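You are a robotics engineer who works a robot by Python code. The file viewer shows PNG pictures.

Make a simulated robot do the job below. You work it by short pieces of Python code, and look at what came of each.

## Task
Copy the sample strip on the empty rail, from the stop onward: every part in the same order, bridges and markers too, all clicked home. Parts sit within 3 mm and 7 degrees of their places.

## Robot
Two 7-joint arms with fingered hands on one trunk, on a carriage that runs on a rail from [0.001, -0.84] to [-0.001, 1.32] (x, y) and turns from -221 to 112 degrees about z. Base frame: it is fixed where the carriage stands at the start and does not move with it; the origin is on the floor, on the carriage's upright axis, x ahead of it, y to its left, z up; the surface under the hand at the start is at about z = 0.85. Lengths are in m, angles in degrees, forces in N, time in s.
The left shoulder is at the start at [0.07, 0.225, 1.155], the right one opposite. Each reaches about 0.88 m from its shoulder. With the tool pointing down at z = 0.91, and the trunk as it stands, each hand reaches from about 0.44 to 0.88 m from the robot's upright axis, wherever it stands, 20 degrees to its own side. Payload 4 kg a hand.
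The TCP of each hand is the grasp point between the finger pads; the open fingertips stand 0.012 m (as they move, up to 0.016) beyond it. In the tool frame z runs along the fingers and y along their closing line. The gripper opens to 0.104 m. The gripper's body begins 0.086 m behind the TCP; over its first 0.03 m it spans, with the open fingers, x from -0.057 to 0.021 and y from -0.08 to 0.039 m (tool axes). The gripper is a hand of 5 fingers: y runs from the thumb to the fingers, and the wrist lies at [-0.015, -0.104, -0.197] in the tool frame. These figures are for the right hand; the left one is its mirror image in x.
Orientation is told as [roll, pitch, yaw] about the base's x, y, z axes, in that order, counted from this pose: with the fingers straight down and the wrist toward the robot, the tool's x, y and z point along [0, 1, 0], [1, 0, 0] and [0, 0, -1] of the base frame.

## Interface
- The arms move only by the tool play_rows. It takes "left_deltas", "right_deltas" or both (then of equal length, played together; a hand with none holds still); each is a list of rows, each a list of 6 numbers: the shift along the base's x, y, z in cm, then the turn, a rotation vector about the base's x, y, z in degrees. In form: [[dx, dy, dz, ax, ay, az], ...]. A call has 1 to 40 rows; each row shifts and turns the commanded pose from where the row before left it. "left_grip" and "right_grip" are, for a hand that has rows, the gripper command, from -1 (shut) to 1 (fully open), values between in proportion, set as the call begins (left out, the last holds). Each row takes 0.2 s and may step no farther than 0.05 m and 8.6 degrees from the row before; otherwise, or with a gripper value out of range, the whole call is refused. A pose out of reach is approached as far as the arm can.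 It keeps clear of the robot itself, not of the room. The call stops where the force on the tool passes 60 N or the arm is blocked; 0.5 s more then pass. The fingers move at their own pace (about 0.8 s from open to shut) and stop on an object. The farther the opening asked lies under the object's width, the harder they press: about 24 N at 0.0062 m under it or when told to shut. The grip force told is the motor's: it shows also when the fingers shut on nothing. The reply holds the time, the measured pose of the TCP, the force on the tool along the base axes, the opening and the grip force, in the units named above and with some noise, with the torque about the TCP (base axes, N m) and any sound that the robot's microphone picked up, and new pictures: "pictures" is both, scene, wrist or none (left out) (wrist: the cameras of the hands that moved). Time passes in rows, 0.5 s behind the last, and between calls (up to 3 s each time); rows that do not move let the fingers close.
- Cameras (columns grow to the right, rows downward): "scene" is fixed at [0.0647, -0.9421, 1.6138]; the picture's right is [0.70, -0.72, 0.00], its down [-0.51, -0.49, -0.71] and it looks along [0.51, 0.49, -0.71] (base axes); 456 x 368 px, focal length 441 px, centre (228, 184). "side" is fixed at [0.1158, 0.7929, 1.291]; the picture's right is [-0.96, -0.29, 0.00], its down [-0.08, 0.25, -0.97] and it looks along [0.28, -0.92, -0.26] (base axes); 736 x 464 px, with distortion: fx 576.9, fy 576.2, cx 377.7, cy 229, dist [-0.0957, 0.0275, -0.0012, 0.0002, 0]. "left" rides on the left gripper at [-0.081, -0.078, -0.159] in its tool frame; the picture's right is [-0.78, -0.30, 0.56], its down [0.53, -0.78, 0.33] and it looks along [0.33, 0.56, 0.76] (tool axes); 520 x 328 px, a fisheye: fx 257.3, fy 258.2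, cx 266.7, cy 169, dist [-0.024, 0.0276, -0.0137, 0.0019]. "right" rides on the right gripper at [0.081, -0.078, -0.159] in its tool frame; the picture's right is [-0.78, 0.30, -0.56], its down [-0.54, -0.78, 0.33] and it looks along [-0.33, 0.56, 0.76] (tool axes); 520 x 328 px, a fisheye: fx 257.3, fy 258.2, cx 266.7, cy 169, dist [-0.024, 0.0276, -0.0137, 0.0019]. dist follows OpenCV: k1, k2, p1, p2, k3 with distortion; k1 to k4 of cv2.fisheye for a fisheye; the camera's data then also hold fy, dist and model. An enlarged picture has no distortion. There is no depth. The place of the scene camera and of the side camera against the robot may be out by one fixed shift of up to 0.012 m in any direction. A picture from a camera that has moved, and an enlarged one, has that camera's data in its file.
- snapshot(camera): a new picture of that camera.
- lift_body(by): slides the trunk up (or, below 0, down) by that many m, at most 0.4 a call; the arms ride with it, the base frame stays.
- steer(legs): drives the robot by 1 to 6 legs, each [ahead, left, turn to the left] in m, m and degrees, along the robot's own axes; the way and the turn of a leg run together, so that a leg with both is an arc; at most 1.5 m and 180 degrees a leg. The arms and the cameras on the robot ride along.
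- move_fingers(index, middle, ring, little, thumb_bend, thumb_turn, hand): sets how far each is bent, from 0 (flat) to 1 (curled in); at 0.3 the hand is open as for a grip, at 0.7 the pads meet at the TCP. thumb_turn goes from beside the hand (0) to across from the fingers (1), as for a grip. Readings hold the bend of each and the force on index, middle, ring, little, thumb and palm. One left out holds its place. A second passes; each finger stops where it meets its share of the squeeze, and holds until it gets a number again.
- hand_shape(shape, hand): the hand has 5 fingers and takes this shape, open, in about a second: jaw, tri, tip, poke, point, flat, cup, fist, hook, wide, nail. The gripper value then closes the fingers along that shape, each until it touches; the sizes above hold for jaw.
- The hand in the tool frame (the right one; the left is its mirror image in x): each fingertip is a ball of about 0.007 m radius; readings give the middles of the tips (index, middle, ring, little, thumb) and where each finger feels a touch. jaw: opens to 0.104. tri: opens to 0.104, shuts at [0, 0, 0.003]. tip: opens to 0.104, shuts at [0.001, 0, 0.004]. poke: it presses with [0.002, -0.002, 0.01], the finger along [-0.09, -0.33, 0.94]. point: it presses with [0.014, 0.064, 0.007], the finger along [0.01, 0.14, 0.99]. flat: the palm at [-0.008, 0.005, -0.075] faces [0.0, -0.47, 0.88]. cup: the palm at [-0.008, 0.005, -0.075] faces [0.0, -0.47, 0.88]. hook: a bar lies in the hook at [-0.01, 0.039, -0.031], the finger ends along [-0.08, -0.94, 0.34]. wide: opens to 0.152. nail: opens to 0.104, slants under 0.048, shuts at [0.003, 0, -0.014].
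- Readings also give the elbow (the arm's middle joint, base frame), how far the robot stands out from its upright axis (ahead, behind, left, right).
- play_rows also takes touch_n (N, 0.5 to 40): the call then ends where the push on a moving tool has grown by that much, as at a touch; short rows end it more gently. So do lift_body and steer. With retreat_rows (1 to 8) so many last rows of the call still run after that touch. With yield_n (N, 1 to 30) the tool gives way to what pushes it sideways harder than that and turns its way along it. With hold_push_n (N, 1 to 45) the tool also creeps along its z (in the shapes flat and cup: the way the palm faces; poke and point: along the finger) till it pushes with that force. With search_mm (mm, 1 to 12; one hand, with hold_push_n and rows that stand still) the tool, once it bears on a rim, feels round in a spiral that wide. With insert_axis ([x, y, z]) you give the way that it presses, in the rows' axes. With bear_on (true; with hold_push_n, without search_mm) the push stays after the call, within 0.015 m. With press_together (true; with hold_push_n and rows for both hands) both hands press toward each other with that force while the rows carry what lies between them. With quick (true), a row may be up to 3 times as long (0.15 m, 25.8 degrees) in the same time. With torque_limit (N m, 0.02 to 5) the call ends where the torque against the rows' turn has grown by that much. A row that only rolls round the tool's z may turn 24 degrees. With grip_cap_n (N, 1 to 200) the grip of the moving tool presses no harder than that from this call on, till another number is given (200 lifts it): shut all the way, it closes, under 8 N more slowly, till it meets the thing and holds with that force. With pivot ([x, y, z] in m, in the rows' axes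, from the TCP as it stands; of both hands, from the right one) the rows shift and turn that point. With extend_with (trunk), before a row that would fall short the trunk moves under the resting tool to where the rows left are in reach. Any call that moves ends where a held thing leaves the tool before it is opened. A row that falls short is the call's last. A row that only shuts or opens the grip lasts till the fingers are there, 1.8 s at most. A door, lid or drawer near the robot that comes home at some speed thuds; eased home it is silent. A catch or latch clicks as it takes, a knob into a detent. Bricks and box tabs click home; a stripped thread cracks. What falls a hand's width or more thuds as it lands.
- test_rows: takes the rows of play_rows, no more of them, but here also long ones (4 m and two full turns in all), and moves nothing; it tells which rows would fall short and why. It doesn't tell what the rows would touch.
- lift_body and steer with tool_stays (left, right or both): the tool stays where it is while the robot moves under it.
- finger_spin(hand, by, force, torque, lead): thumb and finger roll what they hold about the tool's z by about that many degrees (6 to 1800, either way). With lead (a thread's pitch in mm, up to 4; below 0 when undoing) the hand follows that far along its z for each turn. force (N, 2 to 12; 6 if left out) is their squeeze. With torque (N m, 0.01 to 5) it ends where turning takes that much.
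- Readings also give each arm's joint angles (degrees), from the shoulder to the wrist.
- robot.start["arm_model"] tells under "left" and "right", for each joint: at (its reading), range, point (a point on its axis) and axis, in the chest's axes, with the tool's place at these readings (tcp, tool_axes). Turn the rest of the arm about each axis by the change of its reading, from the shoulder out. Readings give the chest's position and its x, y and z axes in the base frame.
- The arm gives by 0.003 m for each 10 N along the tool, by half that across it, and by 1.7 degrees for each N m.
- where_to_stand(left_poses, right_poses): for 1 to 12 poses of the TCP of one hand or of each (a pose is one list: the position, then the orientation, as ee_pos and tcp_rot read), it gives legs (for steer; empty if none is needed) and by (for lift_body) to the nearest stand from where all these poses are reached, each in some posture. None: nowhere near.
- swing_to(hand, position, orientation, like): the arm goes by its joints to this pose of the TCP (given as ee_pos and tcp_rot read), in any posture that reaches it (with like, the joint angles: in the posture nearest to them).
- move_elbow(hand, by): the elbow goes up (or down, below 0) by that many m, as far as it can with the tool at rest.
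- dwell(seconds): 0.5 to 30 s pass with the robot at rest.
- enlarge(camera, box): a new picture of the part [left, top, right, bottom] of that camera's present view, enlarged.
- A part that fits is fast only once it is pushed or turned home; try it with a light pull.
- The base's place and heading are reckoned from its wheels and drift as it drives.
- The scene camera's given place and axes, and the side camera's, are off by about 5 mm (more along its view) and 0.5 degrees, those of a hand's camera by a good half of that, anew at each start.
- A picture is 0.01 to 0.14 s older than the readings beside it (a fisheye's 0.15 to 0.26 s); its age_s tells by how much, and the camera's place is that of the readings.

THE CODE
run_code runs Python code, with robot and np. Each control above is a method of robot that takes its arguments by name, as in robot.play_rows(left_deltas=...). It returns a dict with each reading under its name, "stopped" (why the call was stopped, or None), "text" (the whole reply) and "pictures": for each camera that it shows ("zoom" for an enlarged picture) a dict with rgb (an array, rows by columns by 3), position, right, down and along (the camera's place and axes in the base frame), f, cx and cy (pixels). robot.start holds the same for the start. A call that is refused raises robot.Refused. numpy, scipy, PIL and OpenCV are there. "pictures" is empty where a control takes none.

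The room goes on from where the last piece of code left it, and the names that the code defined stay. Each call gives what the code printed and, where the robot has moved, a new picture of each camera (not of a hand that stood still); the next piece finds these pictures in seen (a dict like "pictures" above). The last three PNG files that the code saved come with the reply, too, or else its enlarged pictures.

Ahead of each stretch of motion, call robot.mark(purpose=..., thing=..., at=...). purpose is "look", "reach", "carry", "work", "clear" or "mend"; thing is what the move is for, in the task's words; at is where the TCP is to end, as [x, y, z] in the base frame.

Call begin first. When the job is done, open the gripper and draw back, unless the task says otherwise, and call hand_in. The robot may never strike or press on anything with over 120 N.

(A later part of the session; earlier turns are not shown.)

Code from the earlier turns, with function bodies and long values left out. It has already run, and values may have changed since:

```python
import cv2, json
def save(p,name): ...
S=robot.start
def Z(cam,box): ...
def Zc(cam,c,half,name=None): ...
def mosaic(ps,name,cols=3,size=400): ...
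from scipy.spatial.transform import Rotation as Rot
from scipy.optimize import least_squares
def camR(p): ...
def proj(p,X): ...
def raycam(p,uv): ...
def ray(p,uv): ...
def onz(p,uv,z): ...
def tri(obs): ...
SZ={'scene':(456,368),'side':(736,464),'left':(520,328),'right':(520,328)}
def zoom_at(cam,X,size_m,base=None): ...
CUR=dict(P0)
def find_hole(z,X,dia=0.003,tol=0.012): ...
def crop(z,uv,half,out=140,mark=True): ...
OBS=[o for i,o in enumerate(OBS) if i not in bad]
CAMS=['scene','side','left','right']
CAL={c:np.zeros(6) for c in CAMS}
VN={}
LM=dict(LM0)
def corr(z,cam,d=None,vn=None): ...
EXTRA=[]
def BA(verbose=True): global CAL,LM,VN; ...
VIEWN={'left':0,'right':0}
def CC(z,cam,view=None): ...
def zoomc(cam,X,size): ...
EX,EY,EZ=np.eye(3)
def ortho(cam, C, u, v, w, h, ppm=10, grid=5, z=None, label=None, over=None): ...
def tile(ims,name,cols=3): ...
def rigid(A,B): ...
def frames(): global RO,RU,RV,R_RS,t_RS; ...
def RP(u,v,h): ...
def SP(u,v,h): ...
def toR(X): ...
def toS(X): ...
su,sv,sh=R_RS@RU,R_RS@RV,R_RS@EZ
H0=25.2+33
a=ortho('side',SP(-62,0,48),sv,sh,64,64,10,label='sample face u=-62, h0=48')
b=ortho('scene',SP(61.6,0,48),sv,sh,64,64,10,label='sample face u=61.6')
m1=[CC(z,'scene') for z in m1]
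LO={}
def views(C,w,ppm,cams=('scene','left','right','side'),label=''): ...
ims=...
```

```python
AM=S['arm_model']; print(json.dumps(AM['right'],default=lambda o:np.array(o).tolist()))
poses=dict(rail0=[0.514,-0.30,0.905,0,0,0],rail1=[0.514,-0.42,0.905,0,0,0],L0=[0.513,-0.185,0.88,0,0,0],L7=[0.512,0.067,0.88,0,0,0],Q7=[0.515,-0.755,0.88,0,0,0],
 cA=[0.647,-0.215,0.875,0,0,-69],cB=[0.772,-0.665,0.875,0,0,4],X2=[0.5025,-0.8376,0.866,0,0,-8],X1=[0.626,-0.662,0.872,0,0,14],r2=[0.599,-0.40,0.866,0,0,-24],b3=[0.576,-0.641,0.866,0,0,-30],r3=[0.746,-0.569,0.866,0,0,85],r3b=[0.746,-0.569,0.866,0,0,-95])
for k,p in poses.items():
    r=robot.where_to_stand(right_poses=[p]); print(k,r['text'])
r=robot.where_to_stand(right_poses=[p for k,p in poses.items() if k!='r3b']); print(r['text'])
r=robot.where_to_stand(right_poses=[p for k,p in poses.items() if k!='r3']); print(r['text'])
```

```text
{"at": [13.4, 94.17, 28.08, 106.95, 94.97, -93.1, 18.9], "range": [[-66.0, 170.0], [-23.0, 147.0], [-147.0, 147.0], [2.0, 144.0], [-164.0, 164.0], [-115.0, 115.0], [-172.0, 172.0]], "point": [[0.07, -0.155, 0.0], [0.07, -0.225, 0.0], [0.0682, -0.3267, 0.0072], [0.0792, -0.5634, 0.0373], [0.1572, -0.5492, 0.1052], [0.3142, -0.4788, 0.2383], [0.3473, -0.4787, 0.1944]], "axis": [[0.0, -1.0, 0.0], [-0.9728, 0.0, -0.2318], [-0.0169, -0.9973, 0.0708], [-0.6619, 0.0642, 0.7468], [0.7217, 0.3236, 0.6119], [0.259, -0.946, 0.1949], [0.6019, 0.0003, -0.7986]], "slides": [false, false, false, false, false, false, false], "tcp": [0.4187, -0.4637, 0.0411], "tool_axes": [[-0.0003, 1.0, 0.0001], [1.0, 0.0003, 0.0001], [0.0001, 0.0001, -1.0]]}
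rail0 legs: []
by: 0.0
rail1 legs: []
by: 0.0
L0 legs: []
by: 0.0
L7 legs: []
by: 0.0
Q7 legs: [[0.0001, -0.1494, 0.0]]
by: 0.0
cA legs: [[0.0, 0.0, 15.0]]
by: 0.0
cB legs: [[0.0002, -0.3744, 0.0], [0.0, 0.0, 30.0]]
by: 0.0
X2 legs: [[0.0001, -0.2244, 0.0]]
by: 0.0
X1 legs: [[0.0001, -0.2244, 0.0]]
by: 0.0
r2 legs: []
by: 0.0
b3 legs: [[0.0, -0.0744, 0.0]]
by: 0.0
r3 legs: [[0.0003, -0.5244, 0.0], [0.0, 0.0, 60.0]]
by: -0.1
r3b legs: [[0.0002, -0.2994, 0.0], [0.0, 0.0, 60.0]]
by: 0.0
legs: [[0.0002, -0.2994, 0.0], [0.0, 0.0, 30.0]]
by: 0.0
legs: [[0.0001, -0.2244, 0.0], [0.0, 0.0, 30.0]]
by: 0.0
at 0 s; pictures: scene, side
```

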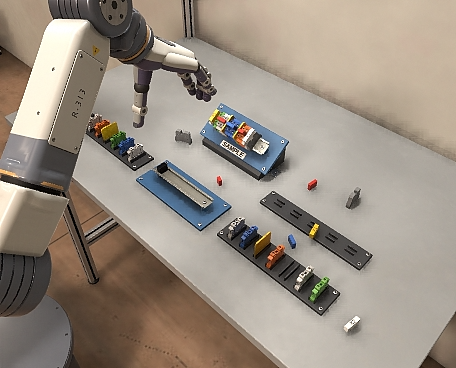

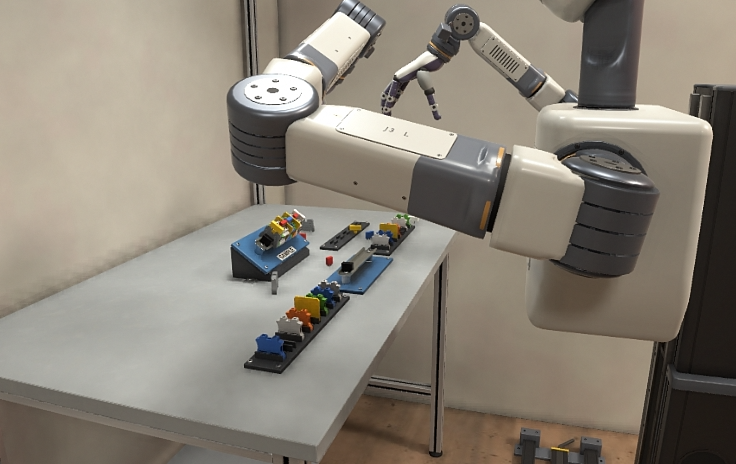

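```python
R0=np.array([[0,1,0],[1,0,0],[0,0,-1.]]).T
def Rtool(rpy): return Rot.from_euler('xyz',rpy,degrees=True).as_matrix()@R0
def rotm(a,t):
    a=a/np.linalg.norm(a); K=np.array([[0,-a[2],a[1]],[a[2],0,-a[0]],[-a[1],a[0],0]]); return np.eye(3)+np.sin(t)*K+(1-np.cos(t))*K@K
AMn={h:{k:np.array(v,float) for k,v in AM[h].items()} for h in('left','right')}
def FK(h,q):
    m=AMn[h]; R=np.eye(3); t=np.zeros(3); pts=[];axs=[]
    for i in range(7):
        p=m['point'][i]; pts.append(R@p+t); axs.append(R@m['axis'][i])
        Ri=rotm(m['axis'][i],np.radians(q[i]-m['at'][i])); t=R@(p-Ri@p)+t; R=R@Ri
    return R@m['tcp']+t,R@m['tool_axes'].T,np.array(pts),np.array(axs)
def IK(h,p,R,q0,iters=60,center=0.3):
    m=AMn[h]; lo,hi=m['range'].T; q=np.array(q0,float)
    for it in range(iters):
        P,Rr,pts,ax=FK(h,q)
        e=np.r_[p-P,0.3*Rot.from_matrix(R@Rr.T).as_rotvec()]
        J=np.r_[np.cross(ax,P-pts).T,0.3*ax.T]
        Ji=J.T@np.linalg.inv(J@J.T+1e-4*np.eye(6))
        g=-(1/np.maximum(hi-q,1)**2-1/np.maximum(q-lo,1)**2)*60*center*(it<iters-10)
        dq=Ji@e+(np.eye(7)-Ji@J)@np.clip(g,-0.1,0.1)
        dq*=min(1,0.3/max(abs(dq).max(),1e-9))
        q=np.clip(q+np.degrees(dq),lo+0.5,hi-0.5)
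    return q,np.linalg.norm(e),min((q-lo).min(),(hi-q).min())
def inchest(pose,st):
    Rz=Rot.from_euler('z',st[1],degrees=True).as_matrix()
    return Rz.T@(np.array(pose[:3])-[0,st[0],1.155+st[2]]),Rz.T@Rtool(pose[3:])
q0=S['right_joint angles']
for st in [(-0.25,30,0),(-0.30,30,0),(-0.30,40,0),(-0.35,45,0),(-0.30,30,-0.08)]:
    print('stand',st)
    for k,p in poses.items():
        P,R=inchest(p,st); q,e,mg=IK('right',P,R,q0)
        print('  ',k,np.round(q),'err %.4f margin %.0f'%(e,mg),'elbow z %.2f'%(FK('right',q)[2][3][2]+1.155+st[2]))
```

```text
stand (-0.25, 30, 0)
   rail0 [ 46.  71. -55. 141.  39. -97.  90.] err 0.0000 margin 3 elbow z 1.08
   rail1 [-31.  59.  31. 144.  38. -91.  59.] err 0.0028 margin 0 elbow z 1.00
   L0 [-61. 146.  40. 128.  55. -71. 132.] err 0.0001 margin 0 elbow z 1.28
   L7 [-66. 146.  62.  98.  67. -79. 127.] err 0.2958 margin 0 elbow z 1.27
   Q7 [-31.  33.  79. 104.  57. -87. -18.] err 0.0000 margin 28 elbow z 0.92
   cA [-66. 146.  44.  85.  93. -88. 150.] err 0.0797 margin 0 elbow z 1.26
   cB [ 10.  59.  27.  66.  51. -70. -10.] err 0.0000 margin 45 elbow z 0.99
   X2 [-26.  36.  86.  91.  51. -87. -26.] err 0.0000 margin 28 elbow z 0.92
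   X1 [-19.  44.  58.  97.  57. -83. -18.] err 0.0000 margin 32 elbow z 0.93
   r2 [ 18.  75. -28. 125.  36. -94.  94.] err 0.0000 margin 19 elbow z 1.07
   b3 [-24.  37.  52. 119.  26. -91.  35.] err 0.0000 margin 24 elbow z 0.91
   r3 [ 50.  63. -24.  34.  94. -94. -93.] err 0.0000 margin 21 elbow z 1.07
   r3b [  50.   61.  -42.   65.   35. -111.  114.] err 0.0000 margin 4 elbow z 1.05
stand (-0.3, 30, 0)
   rail0 [-52. 133.  34. 137.  52. -71. 125.] err 0.0000 margin 7 elbow z 1.29
   rail1 [-16.  79.   7. 144.  40. -87.  81.] err 0.0030 margin 0 elbow z 1.09
   L0 [-66. 146.  50. 121.  58. -76. 129.] err 0.0406 margin 0 elbow z 1.26
   L7 [-66. 146.  63.  93.  68. -80. 127.] err 0.3588 margin 0 elbow z 1.27
   Q7 [-31.  31.  75. 113.  55. -87. -10.] err 0.0000 margin 28 elbow z 0.91
   cA [-66. 146.  48.  80.  94. -90. 150.] err 0.1402 margin 0 elbow z 1.26
   cB [  8.  59.  21.  74.  50. -70.   0.] err 0.0000 margin 45 elbow z 0.99
   X2 [-28.  31.  82. 102.  51. -87. -18.] err 0.0000 margin 28 elbow z 0.91
   X1 [-19.  44.  52. 104.  54. -82.  -9.] err 0.0000 margin 33 elbow z 0.93
   r2 [ 42.  70. -53. 123.  36. -98. 100.] err 0.0000 margin 17 elbow z 1.06
   b3 [-27.  42.  44. 123.  26. -93.  48.] err 0.0000 margin 21 elbow z 0.93
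   r3 [ 45.  63. -23.  46.  96. -90. -84.] err 0.0000 margin 25 elbow z 1.05
   r3b [-66. 132.  21.  66.  99. -78. 133.] err 0.0040 margin 0 elbow z 1.23
stand (-0.3, 40, 0)
   rail0 [  41.   76.  -51.  144.   40. -100.   99.] err 0.0005 margin 0 elbow z 1.09
   rail1 [-39.  52.  41. 144.  36. -96.  62.] err 0.0421 margin 0 elbow z 0.99
   L0 [-60. 142.  37. 129.  57. -74. 136.] err 0.0000 margin 5 elbow z 1.28
   L7 [-66. 146.  59.  93.  70. -79. 126.] err 0.2539 margin 0 elbow z 1.27
   Q7 [-36.  24.  90. 110.  57. -89. -17.] err 0.0000 margin 26 elbow z 0.91
   cA [-66. 146.  38.  87.  97. -86. 153.] err 0.0235 margin 0 elbow z 1.26
   cB [ -4.  51.  52.  76.  42. -78. -10.] err 0.0000 margin 37 elbow z 0.95
   X2 [-33.  26.  97.  98.  52. -89. -24.] err 0.0000 margin 26 elbow z 0.91
   X1 [-27.  36.  71. 104.  55. -86. -16.] err 0.0000 margin 29 elbow z 0.92
   r2 [-13.  83.  -2. 130.  39. -92. 106.] err 0.0000 margin 14 elbow z 1.11
   b3 [-30.  28.  63. 125.  25. -94.  35.] err 0.0000 margin 19 elbow z 0.90
   r3 [  8.  72.  11.  51. 101. -90. -85.] err 0.0000 margin 25 elbow z 1.06
   r3b [  35.   73.  -33.   74.   46. -111.  123.] err 0.0000 margin 4 elbow z 1.08
stand (-0.35, 45, 0)
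   rail0 [  49.   74.  -59.  142.   41. -104.  104.] err 0.0000 margin 2 elbow z 1.09
   rail1 [-42.  58.  38. 144.  34. -98.  74.] err 0.0560 margin 0 elbow z 1.02
   L0 [-60. 143.  38. 126.  61. -75. 138.] err 0.0000 margin 4 elbow z 1.28
   L7 [-66. 146.  58.  87.  73. -78. 125.] err 0.2632 margin 0 elbow z 1.27
   Q7 [-38.  17.  92. 117.  57. -89. -13.] err 0.0000 margin 26 elbow z 0.90
   cA [-66. 146.  36.  84. 100. -87. 154.] err 0.0274 margin 0 elbow z 1.26
   cB [ -8.  47.  59.  83.  39. -81.  -6.] err 0.0000 margin 34 elbow z 0.94
   X2 [-35.  19. 100. 105.  53. -89. -20.] err 0.0000 margin 26 elbow z 0.90
   X1 [-29.  31.  74. 110.  53. -87. -11.] err 0.0000 margin 28 elbow z 0.91
   r2 [ -3.  84. -13. 130.  40. -96. 111.] err 0.0000 margin 14 elbow z 1.11
   b3 [-34.  26.  63. 130.  23. -96.  42.] err 0.0000 margin 14 elbow z 0.90
   r3 [-10.  68.  32.  60.  97. -89. -78.] err 0.0000 margin 26 elbow z 1.04
   r3b [  31.   78.  -34.   78.   53. -111.  131.] err 0.0000 margin 4 elbow z 1.09
stand (-0.3, 30, -0.08)
   rail0 [-41. 128.  40. 137.  67. -75. 112.] err 0.0000 margin 7 elbow z 1.23
   rail1 [-10.  85.  19. 144.  58. -94.  79.] err 0.0089 margin 0 elbow z 1.05
   L0 [-58. 146.  54. 123.  69. -78. 121.] err 0.0092 margin 0 elbow z 1.22
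   L7 [-66. 146.  70.  91.  73. -86. 119.] err 0.3252 margin 0 elbow z 1.19
   Q7 [-39.  40.  83. 115.  64. -92.  -2.] err 0.0000 margin 23 elbow z 0.88
   cA [ -66.  146.   56.   79.   93. -101.  146.] err 0.0951 margin 0 elbow z 1.19
   cB [ 11.  69.  18.  76.  58. -75.   5.] err 0.0000 margin 40 elbow z 0.96
   X2 [-37.  39.  88. 104.  59. -92.  -9.] err 0.0000 margin 23 elbow z 0.87
   X1 [-23.  54.  59. 106.  62. -87.  -2.] err 0.0000 margin 28 elbow z 0.90
   r2 [-37. 121.  23. 126.  64. -75. 117.] err 0.0000 margin 18 elbow z 1.21
   b3 [-38.  56.  57. 126.  41. -97.  57.] err 0.0000 margin 18 elbow z 0.93
   r3 [ 58.  69. -36.  49. 103. -93. -78.] err 0.0000 margin 22 elbow z 1.02
   r3b [-55. 131.  20.  69.  99. -86. 129.] err 0.0000 margin 11 elbow z 1.19
at 0 s; pictures: none, as the robot has not moved
```

```python
import time
seedsR=[S['right_joint angles'],[0,60,20,100,45,-85,30],[45,70,-45,110,40,-95,90]]
print(json.dumps({k:AM['left'][k] for k in('at','range')},default=lambda o:np.array(o).tolist()))
seedsL=[S['left_joint angles']]
def best(h,p,st,seeds):
    P,R=inchest(p,st); out=[]
    for s0 in seeds:
        q,e,mg=IK(h,P,R,s0,iters=45); out.append((mg if e<0.001 else -1000*e,q))
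    return max(out,key=lambda a:a[0])
t=time.time()
for st in [(-0.1,0,0),(-0.2,0,0),(-0.3,0,0),(-0.25,10,0),(-0.35,10,0),(-0.3,20,0),(-0.4,15,0),(-0.4,20,0),(-0.45,20,0)]:
    print(st,'R',{k:int(best('right',p,st,seedsR[1:])[0]) for k,p in poses.items()})
    print('     L',{k:int(best('left',p,st,seedsL)[0]) for k,p in poses.items() if k in('rail0','rail1','L0','L7','cA','r2','r3b')})
print(time.time()-t)
```

```text
{"at": [101.27, 3.42, -67.57, 91.04, 63.13, -109.16, 77.88], "range": [[-66.0, 170.0], [-23.0, 147.0], [-147.0, 147.0], [2.0, 144.0], [-164.0, 164.0], [-115.0, 115.0], [-172.0, 172.0]]}
(-0.1, 0, 0) R {'rail0': 19, 'rail1': 23, 'L0': 23, 'L7': 16, 'Q7': 63, 'cA': 4, 'cB': -50, 'X2': 47, 'X1': 54, 'r2': 31, 'b3': 53, 'r3': -103, 'r3b': -27}
     L {'rail0': 11, 'rail1': -152, 'L0': 26, 'L7': 20, 'cA': 25, 'r2': -106, 'r3b': -398}
(-0.2, 0, 0) R {'rail0': 23, 'rail1': 19, 'L0': 21, 'L7': -27, 'Q7': 52, 'cA': 5, 'cB': 14, 'X2': 58, 'X1': 59, 'r2': 23, 'b3': 42, 'r3': -62, 'r3b': -15}
     L {'rail0': 26, 'rail1': 7, 'L0': 27, 'L7': 21, 'cA': 39, 'r2': 14, 'r3b': -274}
(-0.3, 0, 0) R {'rail0': 21, 'rail1': 21, 'L0': 21, 'L7': -259, 'Q7': 37, 'cA': -120, 'cB': 42, 'X2': 45, 'X1': 54, 'r2': 19, 'b3': 30, 'r3': -40, 'r3b': -19}
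     L {'rail0': 27, 'rail1': 24, 'L0': 22, 'L7': 27, 'cA': 51, 'r2': 31, 'r3b': -173}
(-0.25, 10, 0) R {'rail0': 18, 'rail1': 12, 'L0': 19, 'L7': 1, 'Q7': 40, 'cA': 2, 'cB': 49, 'X2': 42, 'X1': 53, 'r2': 20, 'b3': 32, 'r3': -23, 'r3b': 12}
     L {'rail0': 24, 'rail1': 4, 'L0': 32, 'L7': 30, 'cA': 28, 'r2': 9, 'r3b': -341}
(-0.35, 10, 0) R {'rail0': 19, 'rail1': 16, 'L0': 19, 'L7': -195, 'Q7': 26, 'cA': -24, 'cB': 55, 'X2': 34, 'X1': 43, 'r2': 17, 'b3': 27, 'r3': 10, 'r3b': 8}
     L {'rail0': 31, 'rail1': 21, 'L0': 29, 'L7': 38, 'cA': 39, 'r2': 25, 'r3b': -242}
(-0.3, 20, 0) R {'rail0': 15, 'rail1': 6, 'L0': 16, 'L7': 5, 'Q7': 30, 'cA': 3, 'cB': 61, 'X2': 35, 'X1': 42, 'r2': 17, 'b3': 24, 'r3': 27, 'r3b': 4}
     L {'rail0': 21, 'rail1': 1, 'L0': 37, 'L7': 42, 'cA': 15, 'r2': 3, 'r3b': -389}
(-0.4, 15, 0) R {'rail0': 18, 'rail1': 17, 'L0': 18, 'L7': -233, 'Q7': 19, 'cA': -84, 'cB': 53, 'X2': 25, 'X1': 36, 'r2': 15, 'b3': 23, 'r3': 33, 'r3b': 3}
     L {'rail0': 34, 'rail1': 23, 'L0': 32, 'L7': 48, 'cA': 34, 'r2': 26, 'r3b': -254}
(-0.4, 20, 0) R {'rail0': 16, 'rail1': 13, 'L0': 17, 'L7': -181, 'Q7': 17, 'cA': 6, 'cB': 55, 'X2': 24, 'X1': 33, 'r2': 13, 'b3': 20, 'r3': 34, 'r3b': 1}
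     L {'rail0': 35, 'rail1': 17, 'L0': 37, 'L7': 53, 'cA': 23, 'r2': 19, 'r3b': -321}
(-0.45, 20, 0) R {'rail0': 17, 'rail1': 16, 'L0': 18, 'L7': -330, 'Q7': 12, 'cA': -75, 'cB': 52, 'X2': 18, 'X1': 31, 'r2': 12, 'b3': 19, 'r3': 37, 'r3b': 0}
     L {'rail0': 37, 'rail1': 25, 'L0': 37, 'L7': 60, 'cA': 25, 'r2': 26, 'r3b': -248}
11.083909749984741
at 0 s; pictures: none, as the robot has not moved
```

```python
ims=[ortho('left',[0.513,-0.13,0.893],-EY,EX,160,56,10,label='left y0=-0.13 x0=0.513'),
     ortho('right',[0.513,0.01,0.893],-EY,EX,160,56,10,label='right y0=0.01'),
     ortho('side',[0.513,0.01,0.893],-EY,EX,160,56,10,label='side y0=0.01')]
tile(ims,'m3.png',1)
ims=[ortho('scene',[0.515,-0.59,0.893],-EY,EX,160,56,10,label='scene y0=-0.59 x0=0.515'),
     ortho('right',[0.515,-0.59,0.893],-EY,EX,160,56,10,label='right y0=-0.59'),
     ortho('scene',[0.515,-0.70,0.893],-EY,EX,160,56,10,label='scene y0=-0.70')]
tile(ims,'m4.png',1)
```

```text
at 0 s; pictures: m3.png, m4.png
```

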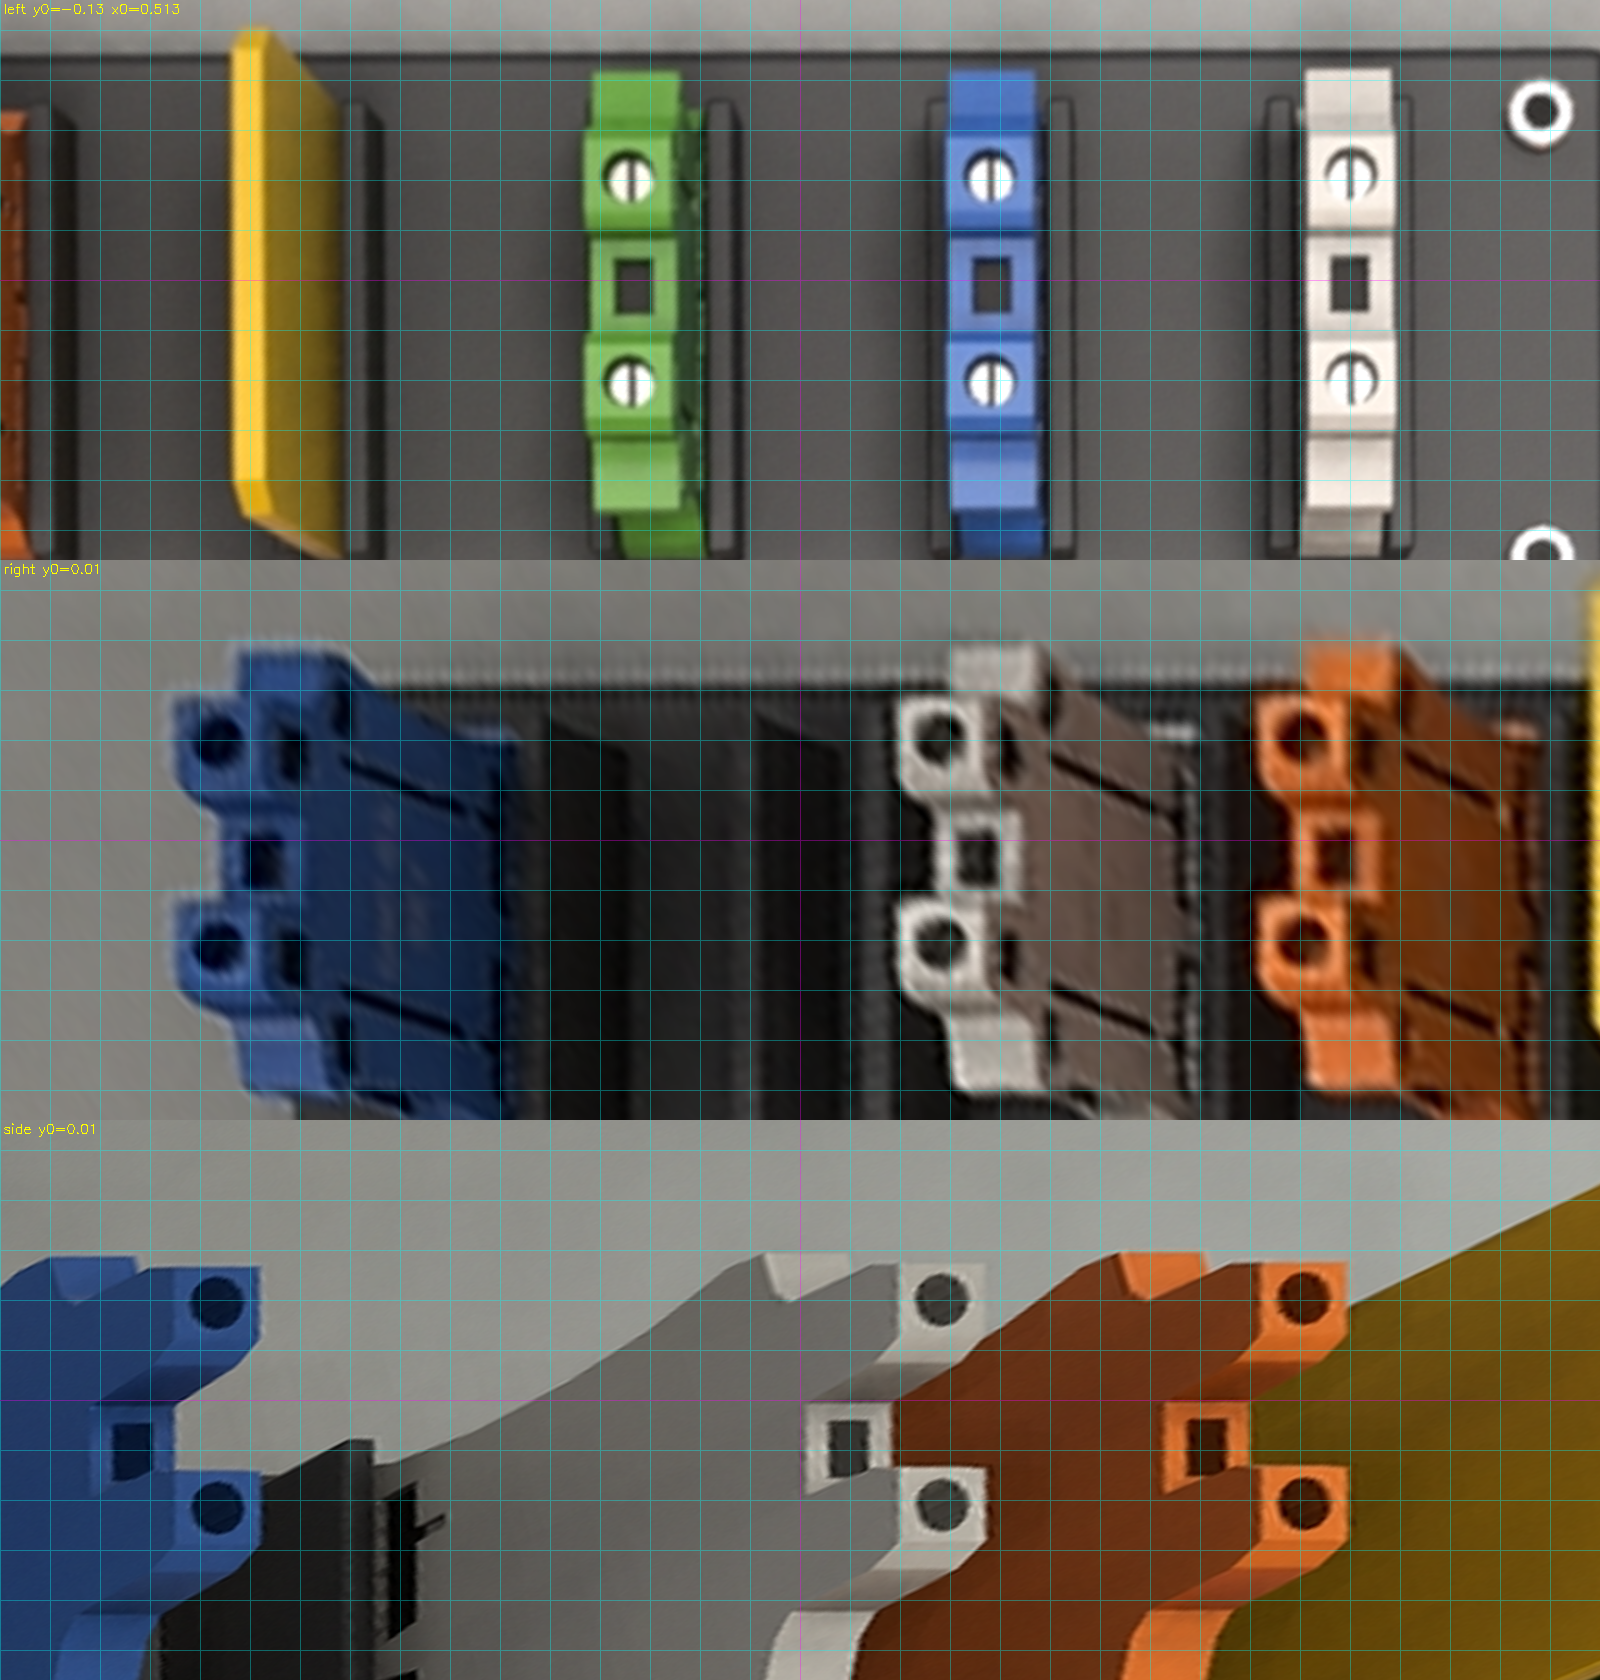

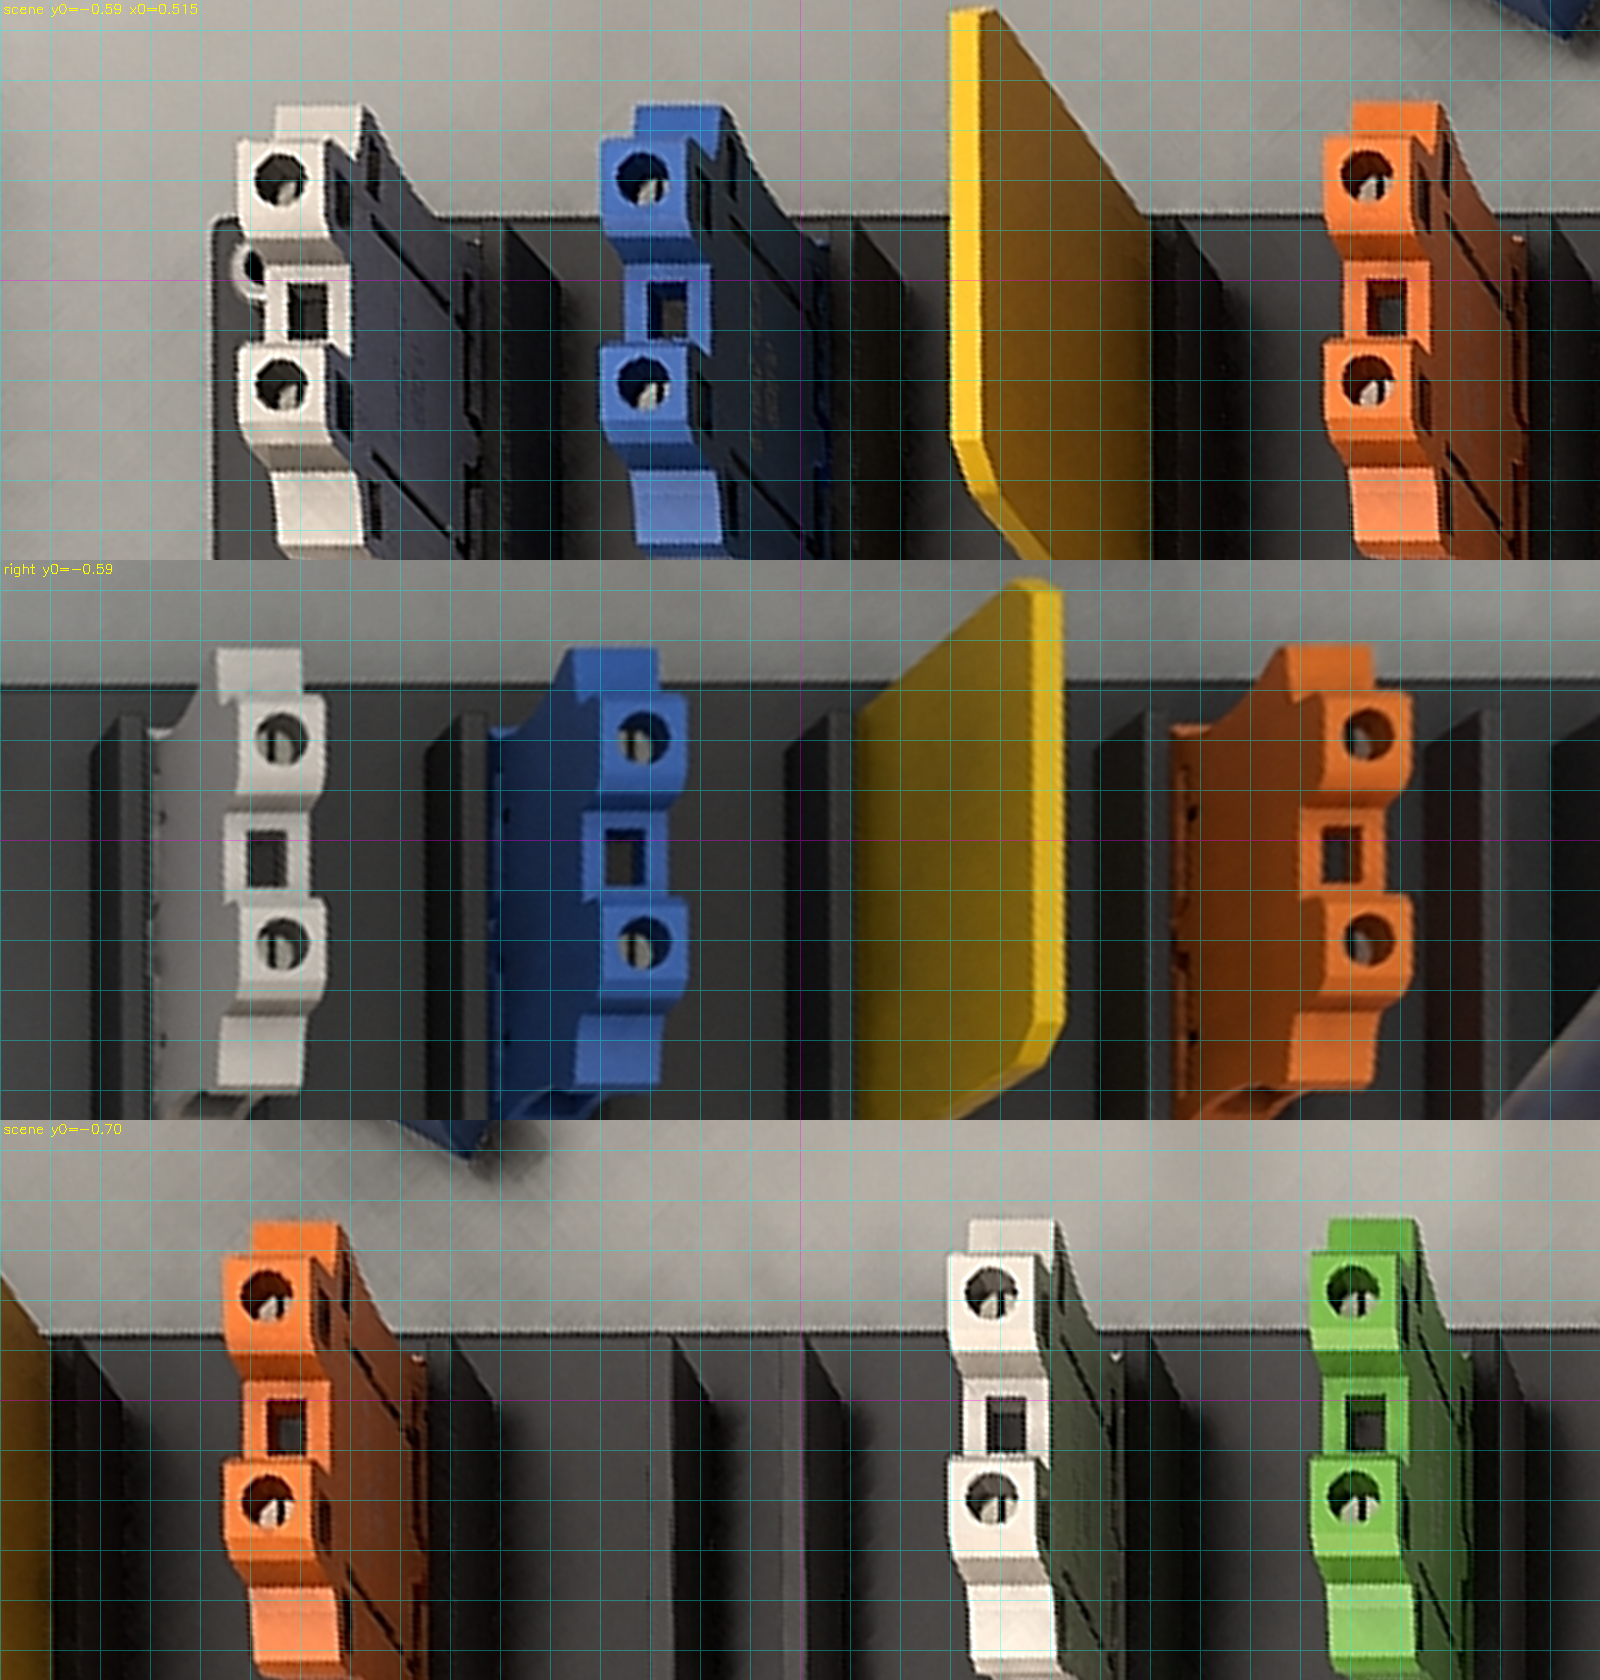

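```python
RACK=dict(L0=(0.5129,-0.1851),L1=(0.5128,-0.1491),L2=(0.5127,-0.1131),L3=(0.5126,-0.0768),L4=(0.5125,-0.0404),L5=(0.5124,-0.0042),L7=(0.5122,0.0682),
          Q0=(0.5147,-0.5381),Q1=(0.5148,-0.5743),Q2=(0.5150,-0.6105),Q3=(0.5151,-0.6467),Q5=(0.5154,-0.7191),Q6=(0.5155,-0.7553))
# keep all in the rail's frame, so that later recalibration carries them along
RACKR={k:toR([v[0],v[1],0.893]) for k,v in RACK.items()}
LOOSER={k:(toR(p),y-0.22) for k,(p,y) in dict(cA=([0.6474,-0.2149,0.883],-68.7),cB=([0.7718,-0.6647,0.884],4.0),X2=([0.5024,-0.8376,0.869],-8.0),X1=([0.6257,-0.6615,0.8755],14.0),r2=([0.5990,-0.3998,0.8675],-23.5),b3=([0.5760,-0.6417,0.868],-30.0),r3=([0.7462,-0.5693,0.868],85.2)).items()}
robot.mark(purpose='reach',thing='first end clamp',at=[0.647,-0.215,0.875])
r=robot.hand_shape(shape='tip',hand='left')
r=robot.hand_shape(shape='tip',hand='right')
r=robot.steer(legs=[[0,-0.37,0],[0,0,13]])
print(r['text'])
```

```text
time: 5.1
left_ee_pos: [0.5182, -0.3393, 1.1578]
left_tcp_rot: [0.1, 0.0, 13.0]
left_ft_force: [-0.3, 0.3, -0.2]
left_torque: [0.04, 0.0, 0.0]
left_opening: 0.1041
left_gripper_force: 0.0
left_shape: tip
left_bend: [0.3, 0.93, 0.95, 0.96, 0.3, 0.97]
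left_finger forces: [0.1, 0.0, 0.0, 0.0, 0.1, 0.0]
left_fingertips: [[-0.0007, 0.0577, 0.002], [0.0092, -0.0037, -0.0465], [0.0247, -0.0085, -0.0549], [0.0371, -0.0079, -0.0617], [-0.0002, -0.0599, 0.002]]
left_joint angles: [101.3, 3.4, -67.6, 91.1, 63.1, -109.1, 77.9]
left_elbow: [0.3391, -0.0608, 1.2287]
right_ee_pos: [0.5119, -0.7323, 1.1952]
right_tcp_rot: [0.1, 0.0, 13.1]
right_ft_force: [-0.5, 0.2, -0.9]
right_torque: [0.01, -0.01, -0.01]
right_opening: 0.1039
right_gripper_force: 0.1
right_shape: tip
right_bend: [0.3, 0.93, 0.95, 0.96, 0.3, 0.97]
right_finger forces: [0.1, 0.0, 0.1, 0.1, 0.0, 0.0]
right_fingertips: [[0.001, 0.0577, 0.0013], [-0.0086, -0.0039, -0.0471], [-0.025, -0.0072, -0.0545], [-0.0371, -0.0078, -0.0618], [-0.0001, -0.0602, 0.002]]
right_joint angles: [13.4, 94.2, 28.1, 106.9, 95.0, -93.1, 18.9]
right_elbow: [0.2043, -0.9033, 1.1909]
trunk travel left (down, up): [-0.65, 0.29]
robot x, y, heading: [-0.0006, -0.3704, 13.0]
stands out: [0.581, 0.277, 1.892, 0.698]
chest position: [-0.0002, -0.3728, 1.1548]
chest axes: [[0.9743, 0.2254, 0.0003], [-0.2254, 0.9743, 0.0012], [0.0, -0.0012, 1.0]]
at 5 s; pictures: scene, right, left, side
```

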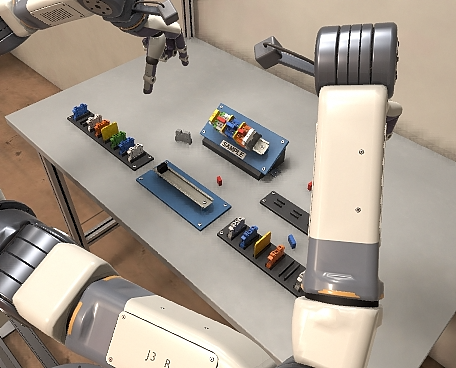

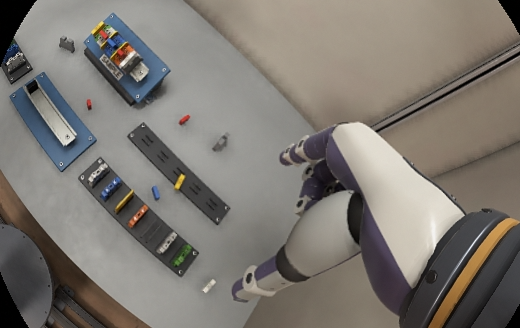

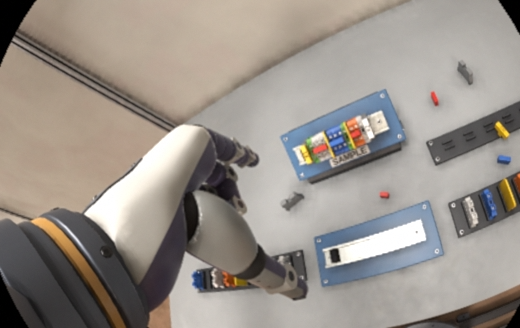

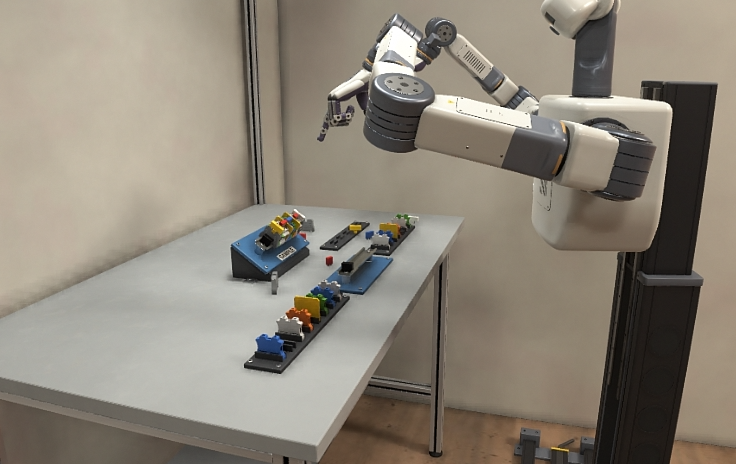

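```python
LAST=r; VIEWS={}
def strip(z): return {k:v for k,v in z.items() if k!='rgb'}
def newview(cam):
    p=robot.snapshot(camera=cam); CUR[cam]=p['pictures'][cam]
    if cam in VIEWN: VIEWN[cam]+=1
    return p
def observe(cam,names=None,tol=0.006,show=None,maxd=9):
    out=[]; tiles=[]; base=CC(CUR[cam],cam); v=VIEWN.get(cam,0)
    for nm in (names or LM):
        X=LM[nm]
        if np.linalg.norm(X-base['position'])>maxd: continue
        z=zoom_at(cam,X,0.035,base=base)
        if z is None: continue
        zc_=CC(z,cam); uv=find_hole(zc_,X,tol=tol)
        if uv is None: continue
        sc=z['f']/(camR(zc_)@(X-zc_['position']))[2]
        t=crop(z,uv,0.007*sc); cv2.putText(t,f'{cam[:2]} {nm}',(2,12),0,0.45,(255,255,0),1); tiles.append(t)
        out.append(dict(cam=cam,view=v,lm=nm,z=strip(z),uv=uv))
    if show is not None: show+=tiles
    return out
LM['S5']=SP(-78.45,0,21.6)
for c in CAMS: newview(c)
T=[]; new=observe('left',show=T,tol=0.01)+observe('right',show=T,tol=0.01)+observe('scene',['L3','L4'],show=T)+observe('side',['RA','RS1','S5'],show=T,tol=0.003)
for i,t in enumerate(T): cv2.putText(t,str(i),(2,134),0,0.5,(0,255,0),1)
mosaic(T,'m2.png',10,140)
print(CUR['left']['position'],CUR['right']['position'])
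```

```text
[ 0.4614 -0.4356  1.3165] [ 0.4191 -0.6692  1.3546]
at 5 s; pictures: m2.png
```

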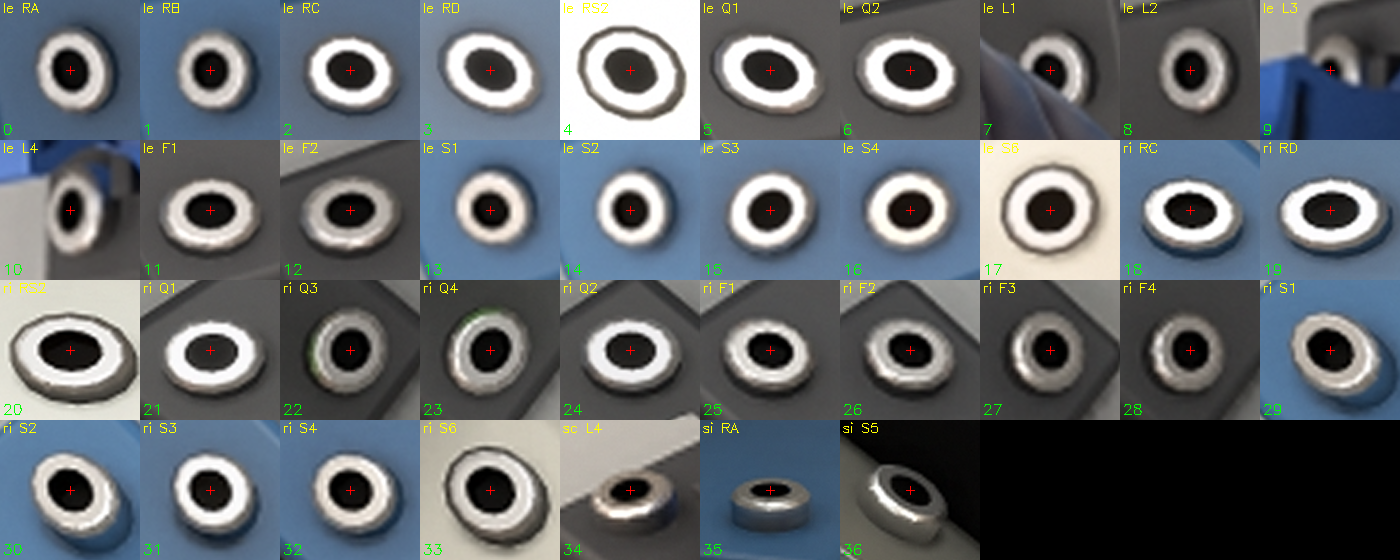

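```python
OBS=[o for o in OBS if not(o['lm']=='S5' and o['cam']=='left')]+[o for i,o in enumerate(new) if i not in(7,9)]
from scipy.sparse import lil_matrix
DRIFT=np.zeros(3)
def BA(verbose=True,sp=0.0005,sr=0.0015):
    global CAL,VN,LM,DRIFT
    names=sorted({o['lm'] for o in OBS}); views=sorted({(o['cam'],o['view']) for o in OBS if o['cam'] in('left','right')})
    nv=len(views)
    x0=np.r_[np.concatenate([CAL[c] for c in CAMS]),np.concatenate([VN.get(v,np.zeros(6)) for v in views]),np.concatenate([LM[n] for n in names]),DRIFT]
    for o in OBS:
        if 'R' not in o: o['R']=camR(o['z']); o['v']=raycam(o['z'],o['uv']); o['p']=np.array(o['z']['position'],float)
    Ro=np.array([o['R'] for o in OBS]); vo=np.array([o['v'] for o in OBS]); po=np.array([o['p'] for o in OBS])
    ci=np.array([CAMS.index(o['cam']) for o in OBS]); li=np.array([names.index(o['lm']) for o in OBS])
    vi=np.array([views.index((o['cam'],o['view'])) if (o['cam'],o['view']) in views else nv for o in OBS])
    vp=np.array([po[list(vi).index(i)] for i in range(nv)]); old=np.array([v[1]==0 for v in views])
    def un(x): return x[:24].reshape(4,6),x[24:24+6*nv].reshape(nv,6),x[24+6*nv:-3].reshape(-1,3),x[-3:]
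    def res(x,det=False):
        cal,vn,lm,dr=un(x); vz=np.r_[vn,np.zeros((1,6))]
        Rc=Rot.from_rotvec(cal[:,3:]).as_matrix(); Rv=Rot.from_rotvec(vz[:,3:]).as_matrix()
        pos=po+np.einsum('nji,nj->ni',Ro,cal[ci,:3])+vz[vi,:3]; R2=Rc[ci]@Ro@Rv[vi]
        d=np.cross(np.einsum('nij,nj->ni',R2,lm[li]-pos),vo)
        if det: return np.linalg.norm(d,axis=1)*1000
        r=[d.ravel()/0.0001,cal[:2,:3].ravel()/0.008,cal[:2,3:].ravel()/0.009,cal[2:,:3].ravel()/0.0025,cal[2:,3:].ravel()/0.005,dr/[0.005,0.005,0.01]]
        ex=np.zeros((nv,6)); ex[old,:3]=[dr[0],dr[1],0]+np.cross([0,0,dr[2]],vp[old]); ex[old,5]=-dr[2]
        r+= [(vn-ex)[:,:3].ravel()/sp,(vn-ex)[:,3:].ravel()/sr]
        for grp in (['RA','RB','RC','RD','Q1','Q2','Q3','Q4','L1','L2','L3','L4','F1','F2','F3','F4'],['RS1','RS2']):
            zz=np.array([lm[names.index(n),2] for n in grp if n in names]); r.append((zz-zz.mean())/0.00005)
        for f in EXTRA: r.append(np.atleast_1d(f({c:cal[i] for i,c in enumerate(CAMS)},{n:lm[i] for i,n in enumerate(names)})))
        return np.concatenate(r)
    s=least_squares(res,x0,x_scale=0.001,loss='soft_l1',f_scale=3,max_nfev=40)
    cal,vn,lm,DRIFT=un(s.x); CAL={c:cal[i] for i,c in enumerate(CAMS)}
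    VN.update({v:vn[i] for i,v in enumerate(views)}); LM.update({n:lm[i] for i,n in enumerate(names)})
    e=res(s.x,True); frames()
    if verbose:
        print('rms',np.sqrt(np.mean(np.square(e))),[(o['cam'],o['view'],o['lm'],round(a,2)) for o,a in zip(OBS,e) if a>0.25])
        for c in CAMS: print(c,CAL[c][:3]*1000,np.degrees(CAL[c][3:]))
        for v in views: print(v,VN[v][:3]*1000,np.degrees(VN[v][3:]))
        print('drift',DRIFT*[1000,1000,57.3],'RO',RO,'RU',RU,'plate',np.linalg.norm(LM['RA']-LM['RD'])*1000,np.linalg.norm(LM['RA']-LM['RB'])*1000)
    return s
s=BA()
```

```text
rms 0.03807013437093199 []
scene [ 3.3525 12.5908  2.5856] [-0.5402 -0.0607  0.2188]
side [ 0.7471  5.0348 -1.337 ] [ 0.0647 -0.1151 -0.1564]
left [-0.4107 -1.553  -3.1727] [-0.243   0.0988  0.1087]
right [-2.1205 -1.0973  1.0282] [ 0.0624  0.2616 -0.0962]
('left', 0) [-0.6139 -2.8307  0.005 ] [-0.0333 -0.0342  0.1908]
('left', 1) [0.2386 0.6915 0.113 ] [ 0.0238  0.0674 -0.0246]
('right', 0) [-0.4484 -1.2132 -0.3324] [-0.0808  0.0148  0.1546]
('right', 1) [-0.2269 -0.6572  0.2661] [ 0.0632 -0.0148  0.0124]
drift [ 0.253  -0.8979 -0.1648] RO [ 0.5134 -0.3623  0.8577] RU [ 0.0018 -1.      0.    ] plate 209.11014881084682 80.40733053548871
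at 5 s; pictures: none, as the robot has not moved
```

```python
def rd(h,r=None):
    r=r or LAST
    return np.array(r[h+'_ee_pos'],float),Rot.from_euler('xyz',r[h+'_tcp_rot'],degrees=True)
def yawR(y,roll=0,pitch=0): return Rot.from_euler('xyz',[roll,pitch,y],degrees=True)
def gripv(w): return float(np.clip(2*w/0.104-1,-1,1))
def path(p0,R0_,pts,R1,vmax=0.04,wmax=8.0,blend=0.03,nmin=2,rot_span=(0,1),n=None):
    P=[np.array(p0,float)]+[np.array(p,float) for p in pts]
    dense=[P[0]]
    for i in range(1,len(P)-1):
        a,b,c=P[i-1],P[i],P[i+1]; la=np.linalg.norm(a-b); lc=np.linalg.norm(c-b)
        if la<1e-6 or lc<1e-6: continue
        A=b+(a-b)/la*min(blend,la*(0.5 if i>1 else 0.7)); C=b+(c-b)/lc*min(blend,lc*(0.5 if i<len(P)-2 else 0.7))
        for t in np.linspace(0,1,15): dense.append((1-t)**2*A+2*t*(1-t)*b+t*t*C)
    dense.append(P[-1]); dense=np.array(dense)
    s=np.r_[0,np.cumsum(np.linalg.norm(np.diff(dense,axis=0),axis=1))]; L=s[-1]
    rv=(R1*R0_.inv()).as_rotvec(); ang=np.degrees(np.linalg.norm(rv))
    def prof(n):
        t=(np.arange(n)+0.5)/n; v=np.minimum(1,np.minimum(t,1-t)/0.3+0.12); return np.r_[0,np.cumsum(v)]/v.sum()
    def mk(n):
        f=prof(n); g=np.clip((f-rot_span[0])/(rot_span[1]-rot_span[0]),0,1)
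        Q=np.c_[[np.interp(f*L,s,dense[:,k]) for k in range(3)]].T
        return np.c_[np.diff(Q,axis=0)*100,np.degrees(np.outer(np.diff(g),rv))]
    if n: return mk(n)
    for n in range(nmin,41):
        rows=mk(n)
        if np.linalg.norm(rows[:,:3],axis=1).max()<=vmax*100 and np.linalg.norm(rows[:,3:],axis=1).max()<=wmax: break
    return rows
CMD={h:rd(h) for h in('left','right')}
def brief(r,hs=('left','right')):
    for h in hs:
        print(h,'pos',r[h+'_ee_pos'],'rot',r[h+'_tcp_rot'],'F',r[h+'_ft_force'],'T',r[h+'_torque'],'open',r[h+'_opening'],'gf',r[h+'_gripper_force'])
        print('   tips',r[h+'_fingertips'][0],r[h+'_fingertips'][4],'ff',r[h+'_finger forces'],'q',r[h+'_joint angles'])
    known=('time','left_','right_','trunk','robot x','stands','chest','at ')
    print('   t',r['time'],'stopped',r['stopped'],[l for l in r['text'].split('\n') if not l.startswith(known)])
def play(rows,grip=None,quiet=False,**kw):
    global LAST
    a={}
    for h,x in rows.items(): a[h+'_deltas']=np.round(np.array(x,float),4).tolist()
    for h,g in (grip or {}).items(): a[h+'_grip']=g
    r=robot.play_rows(**a,**kw); LAST=r
    for h,x in rows.items():
        p,R=CMD[h]
        for w in np.array(x,float): p=p+w[:3]/100; R=Rot.from_rotvec(w[3:],degrees=True)*R
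        CMD[h]=(p,R) if not(r['stopped'] or 'hold_push_n' in kw or 'yield_n' in kw) else rd(h,r)
    if not quiet: brief(r,list(rows))
    return r
def loose(k): return RP(*LOOSER[k][0]),LOOSER[k][1]+RYAW()
def RYAW(): return np.degrees(np.arctan2(RV[1],RV[0]))
pA,yA=loose('cA'); print(pA,yA,RYAW())
rows=path(*CMD['left'],[pA+[0,0,0.12],pA+[0,0,0.035]],yawR(yA),blend=0.08,rot_span=(0,0.9))
print(len(rows)); t=robot.test_rows(left_deltas=np.r_[rows,[[0,0,-4.5,0,0,0]]].tolist()); print(t['text'])
for i in range(4):
    p=robot.snapshot(camera='left'); print([k for k in p if k!='pictures'][:6],p['pictures']['left']['position'])
```

```text
[ 0.647  -0.2172  0.883 ] -68.81962230882677 0.10037769117324252
15
every row is in reach
left fingertips at the last pose, as now bent (base frame): [[0.668, -0.269, 0.871], [0.655, -0.208, 0.92], [0.669, -0.198, 0.928], [0.68, -0.194, 0.934], [0.626, -0.159, 0.871]]
['stopped', 'text', 'taken'] [ 0.4614 -0.4356  1.3165]
['stopped', 'text', 'taken'] [ 0.4614 -0.4356  1.3165]
['stopped', 'text', 'taken'] [ 0.4614 -0.4356  1.3165]
['stopped', 'text', 'taken'] [ 0.4614 -0.4356  1.3165]
at 5 s; pictures: scene, side
```

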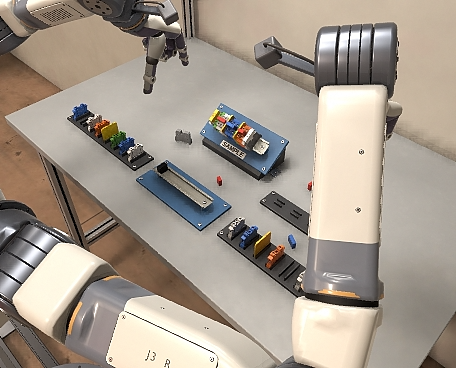

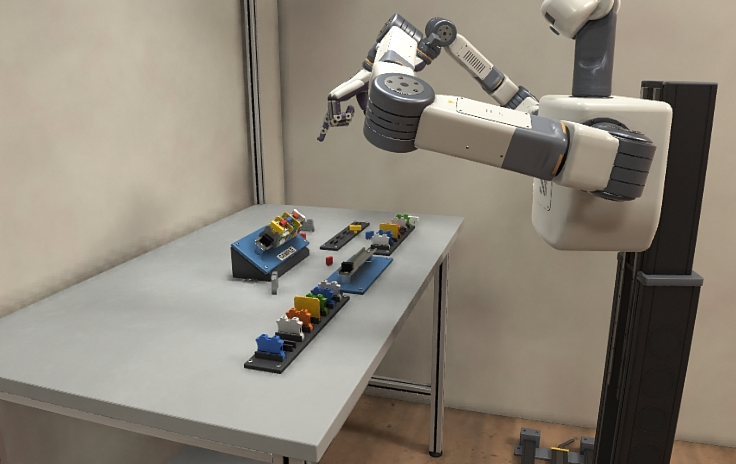

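```python
robot.mark(purpose='reach',thing='first end clamp',at=(pA+[0,0,-0.01]).tolist())
rows=path(*CMD['left'],[pA+[0,0,0.12],pA+[0,0,0.025]],yawR(yA),blend=0.08,rot_span=(0,0.9))
r=play({'left':rows},{'left':gripv(0.056)})
print(CMD['left'][0],CMD['left'][1].as_euler('xyz',degrees=True))
for c in ('left','scene','side'): newview(c)
T=[]; new=observe('left',show=T,tol=0.006)
for i,t in enumerate(T): cv2.putText(t,str(i),(2,134),0,0.5,(0,255,0),1)
if T: mosaic(T,'m2.png',10,140)
```

```text
left pos [0.6481, -0.2149, 0.9084] rot [-0.4, 0.1, -68.7] F [-0.5, -0.3, 0.3] T [0.04, 0.02, -0.03] open 0.0543 gf 0.0
   tips [0.0, 0.0347, 0.0043] [0.0003, -0.0357, 0.0024] ff [0.0, 0.1, 0.0, 0.0, 0.0, 0.1] q [74.9, 12.5, -65.5, 52.4, 92.9, -72.1, -49.2]
   t 8.5 stopped None ["left joints allow a turn about the tool's z of: [20.0, -160.0]"]
[ 0.647  -0.2172  0.908 ] [  0.       0.     -68.8196]
at 8 s; pictures: scene, left, side, m2.png
```

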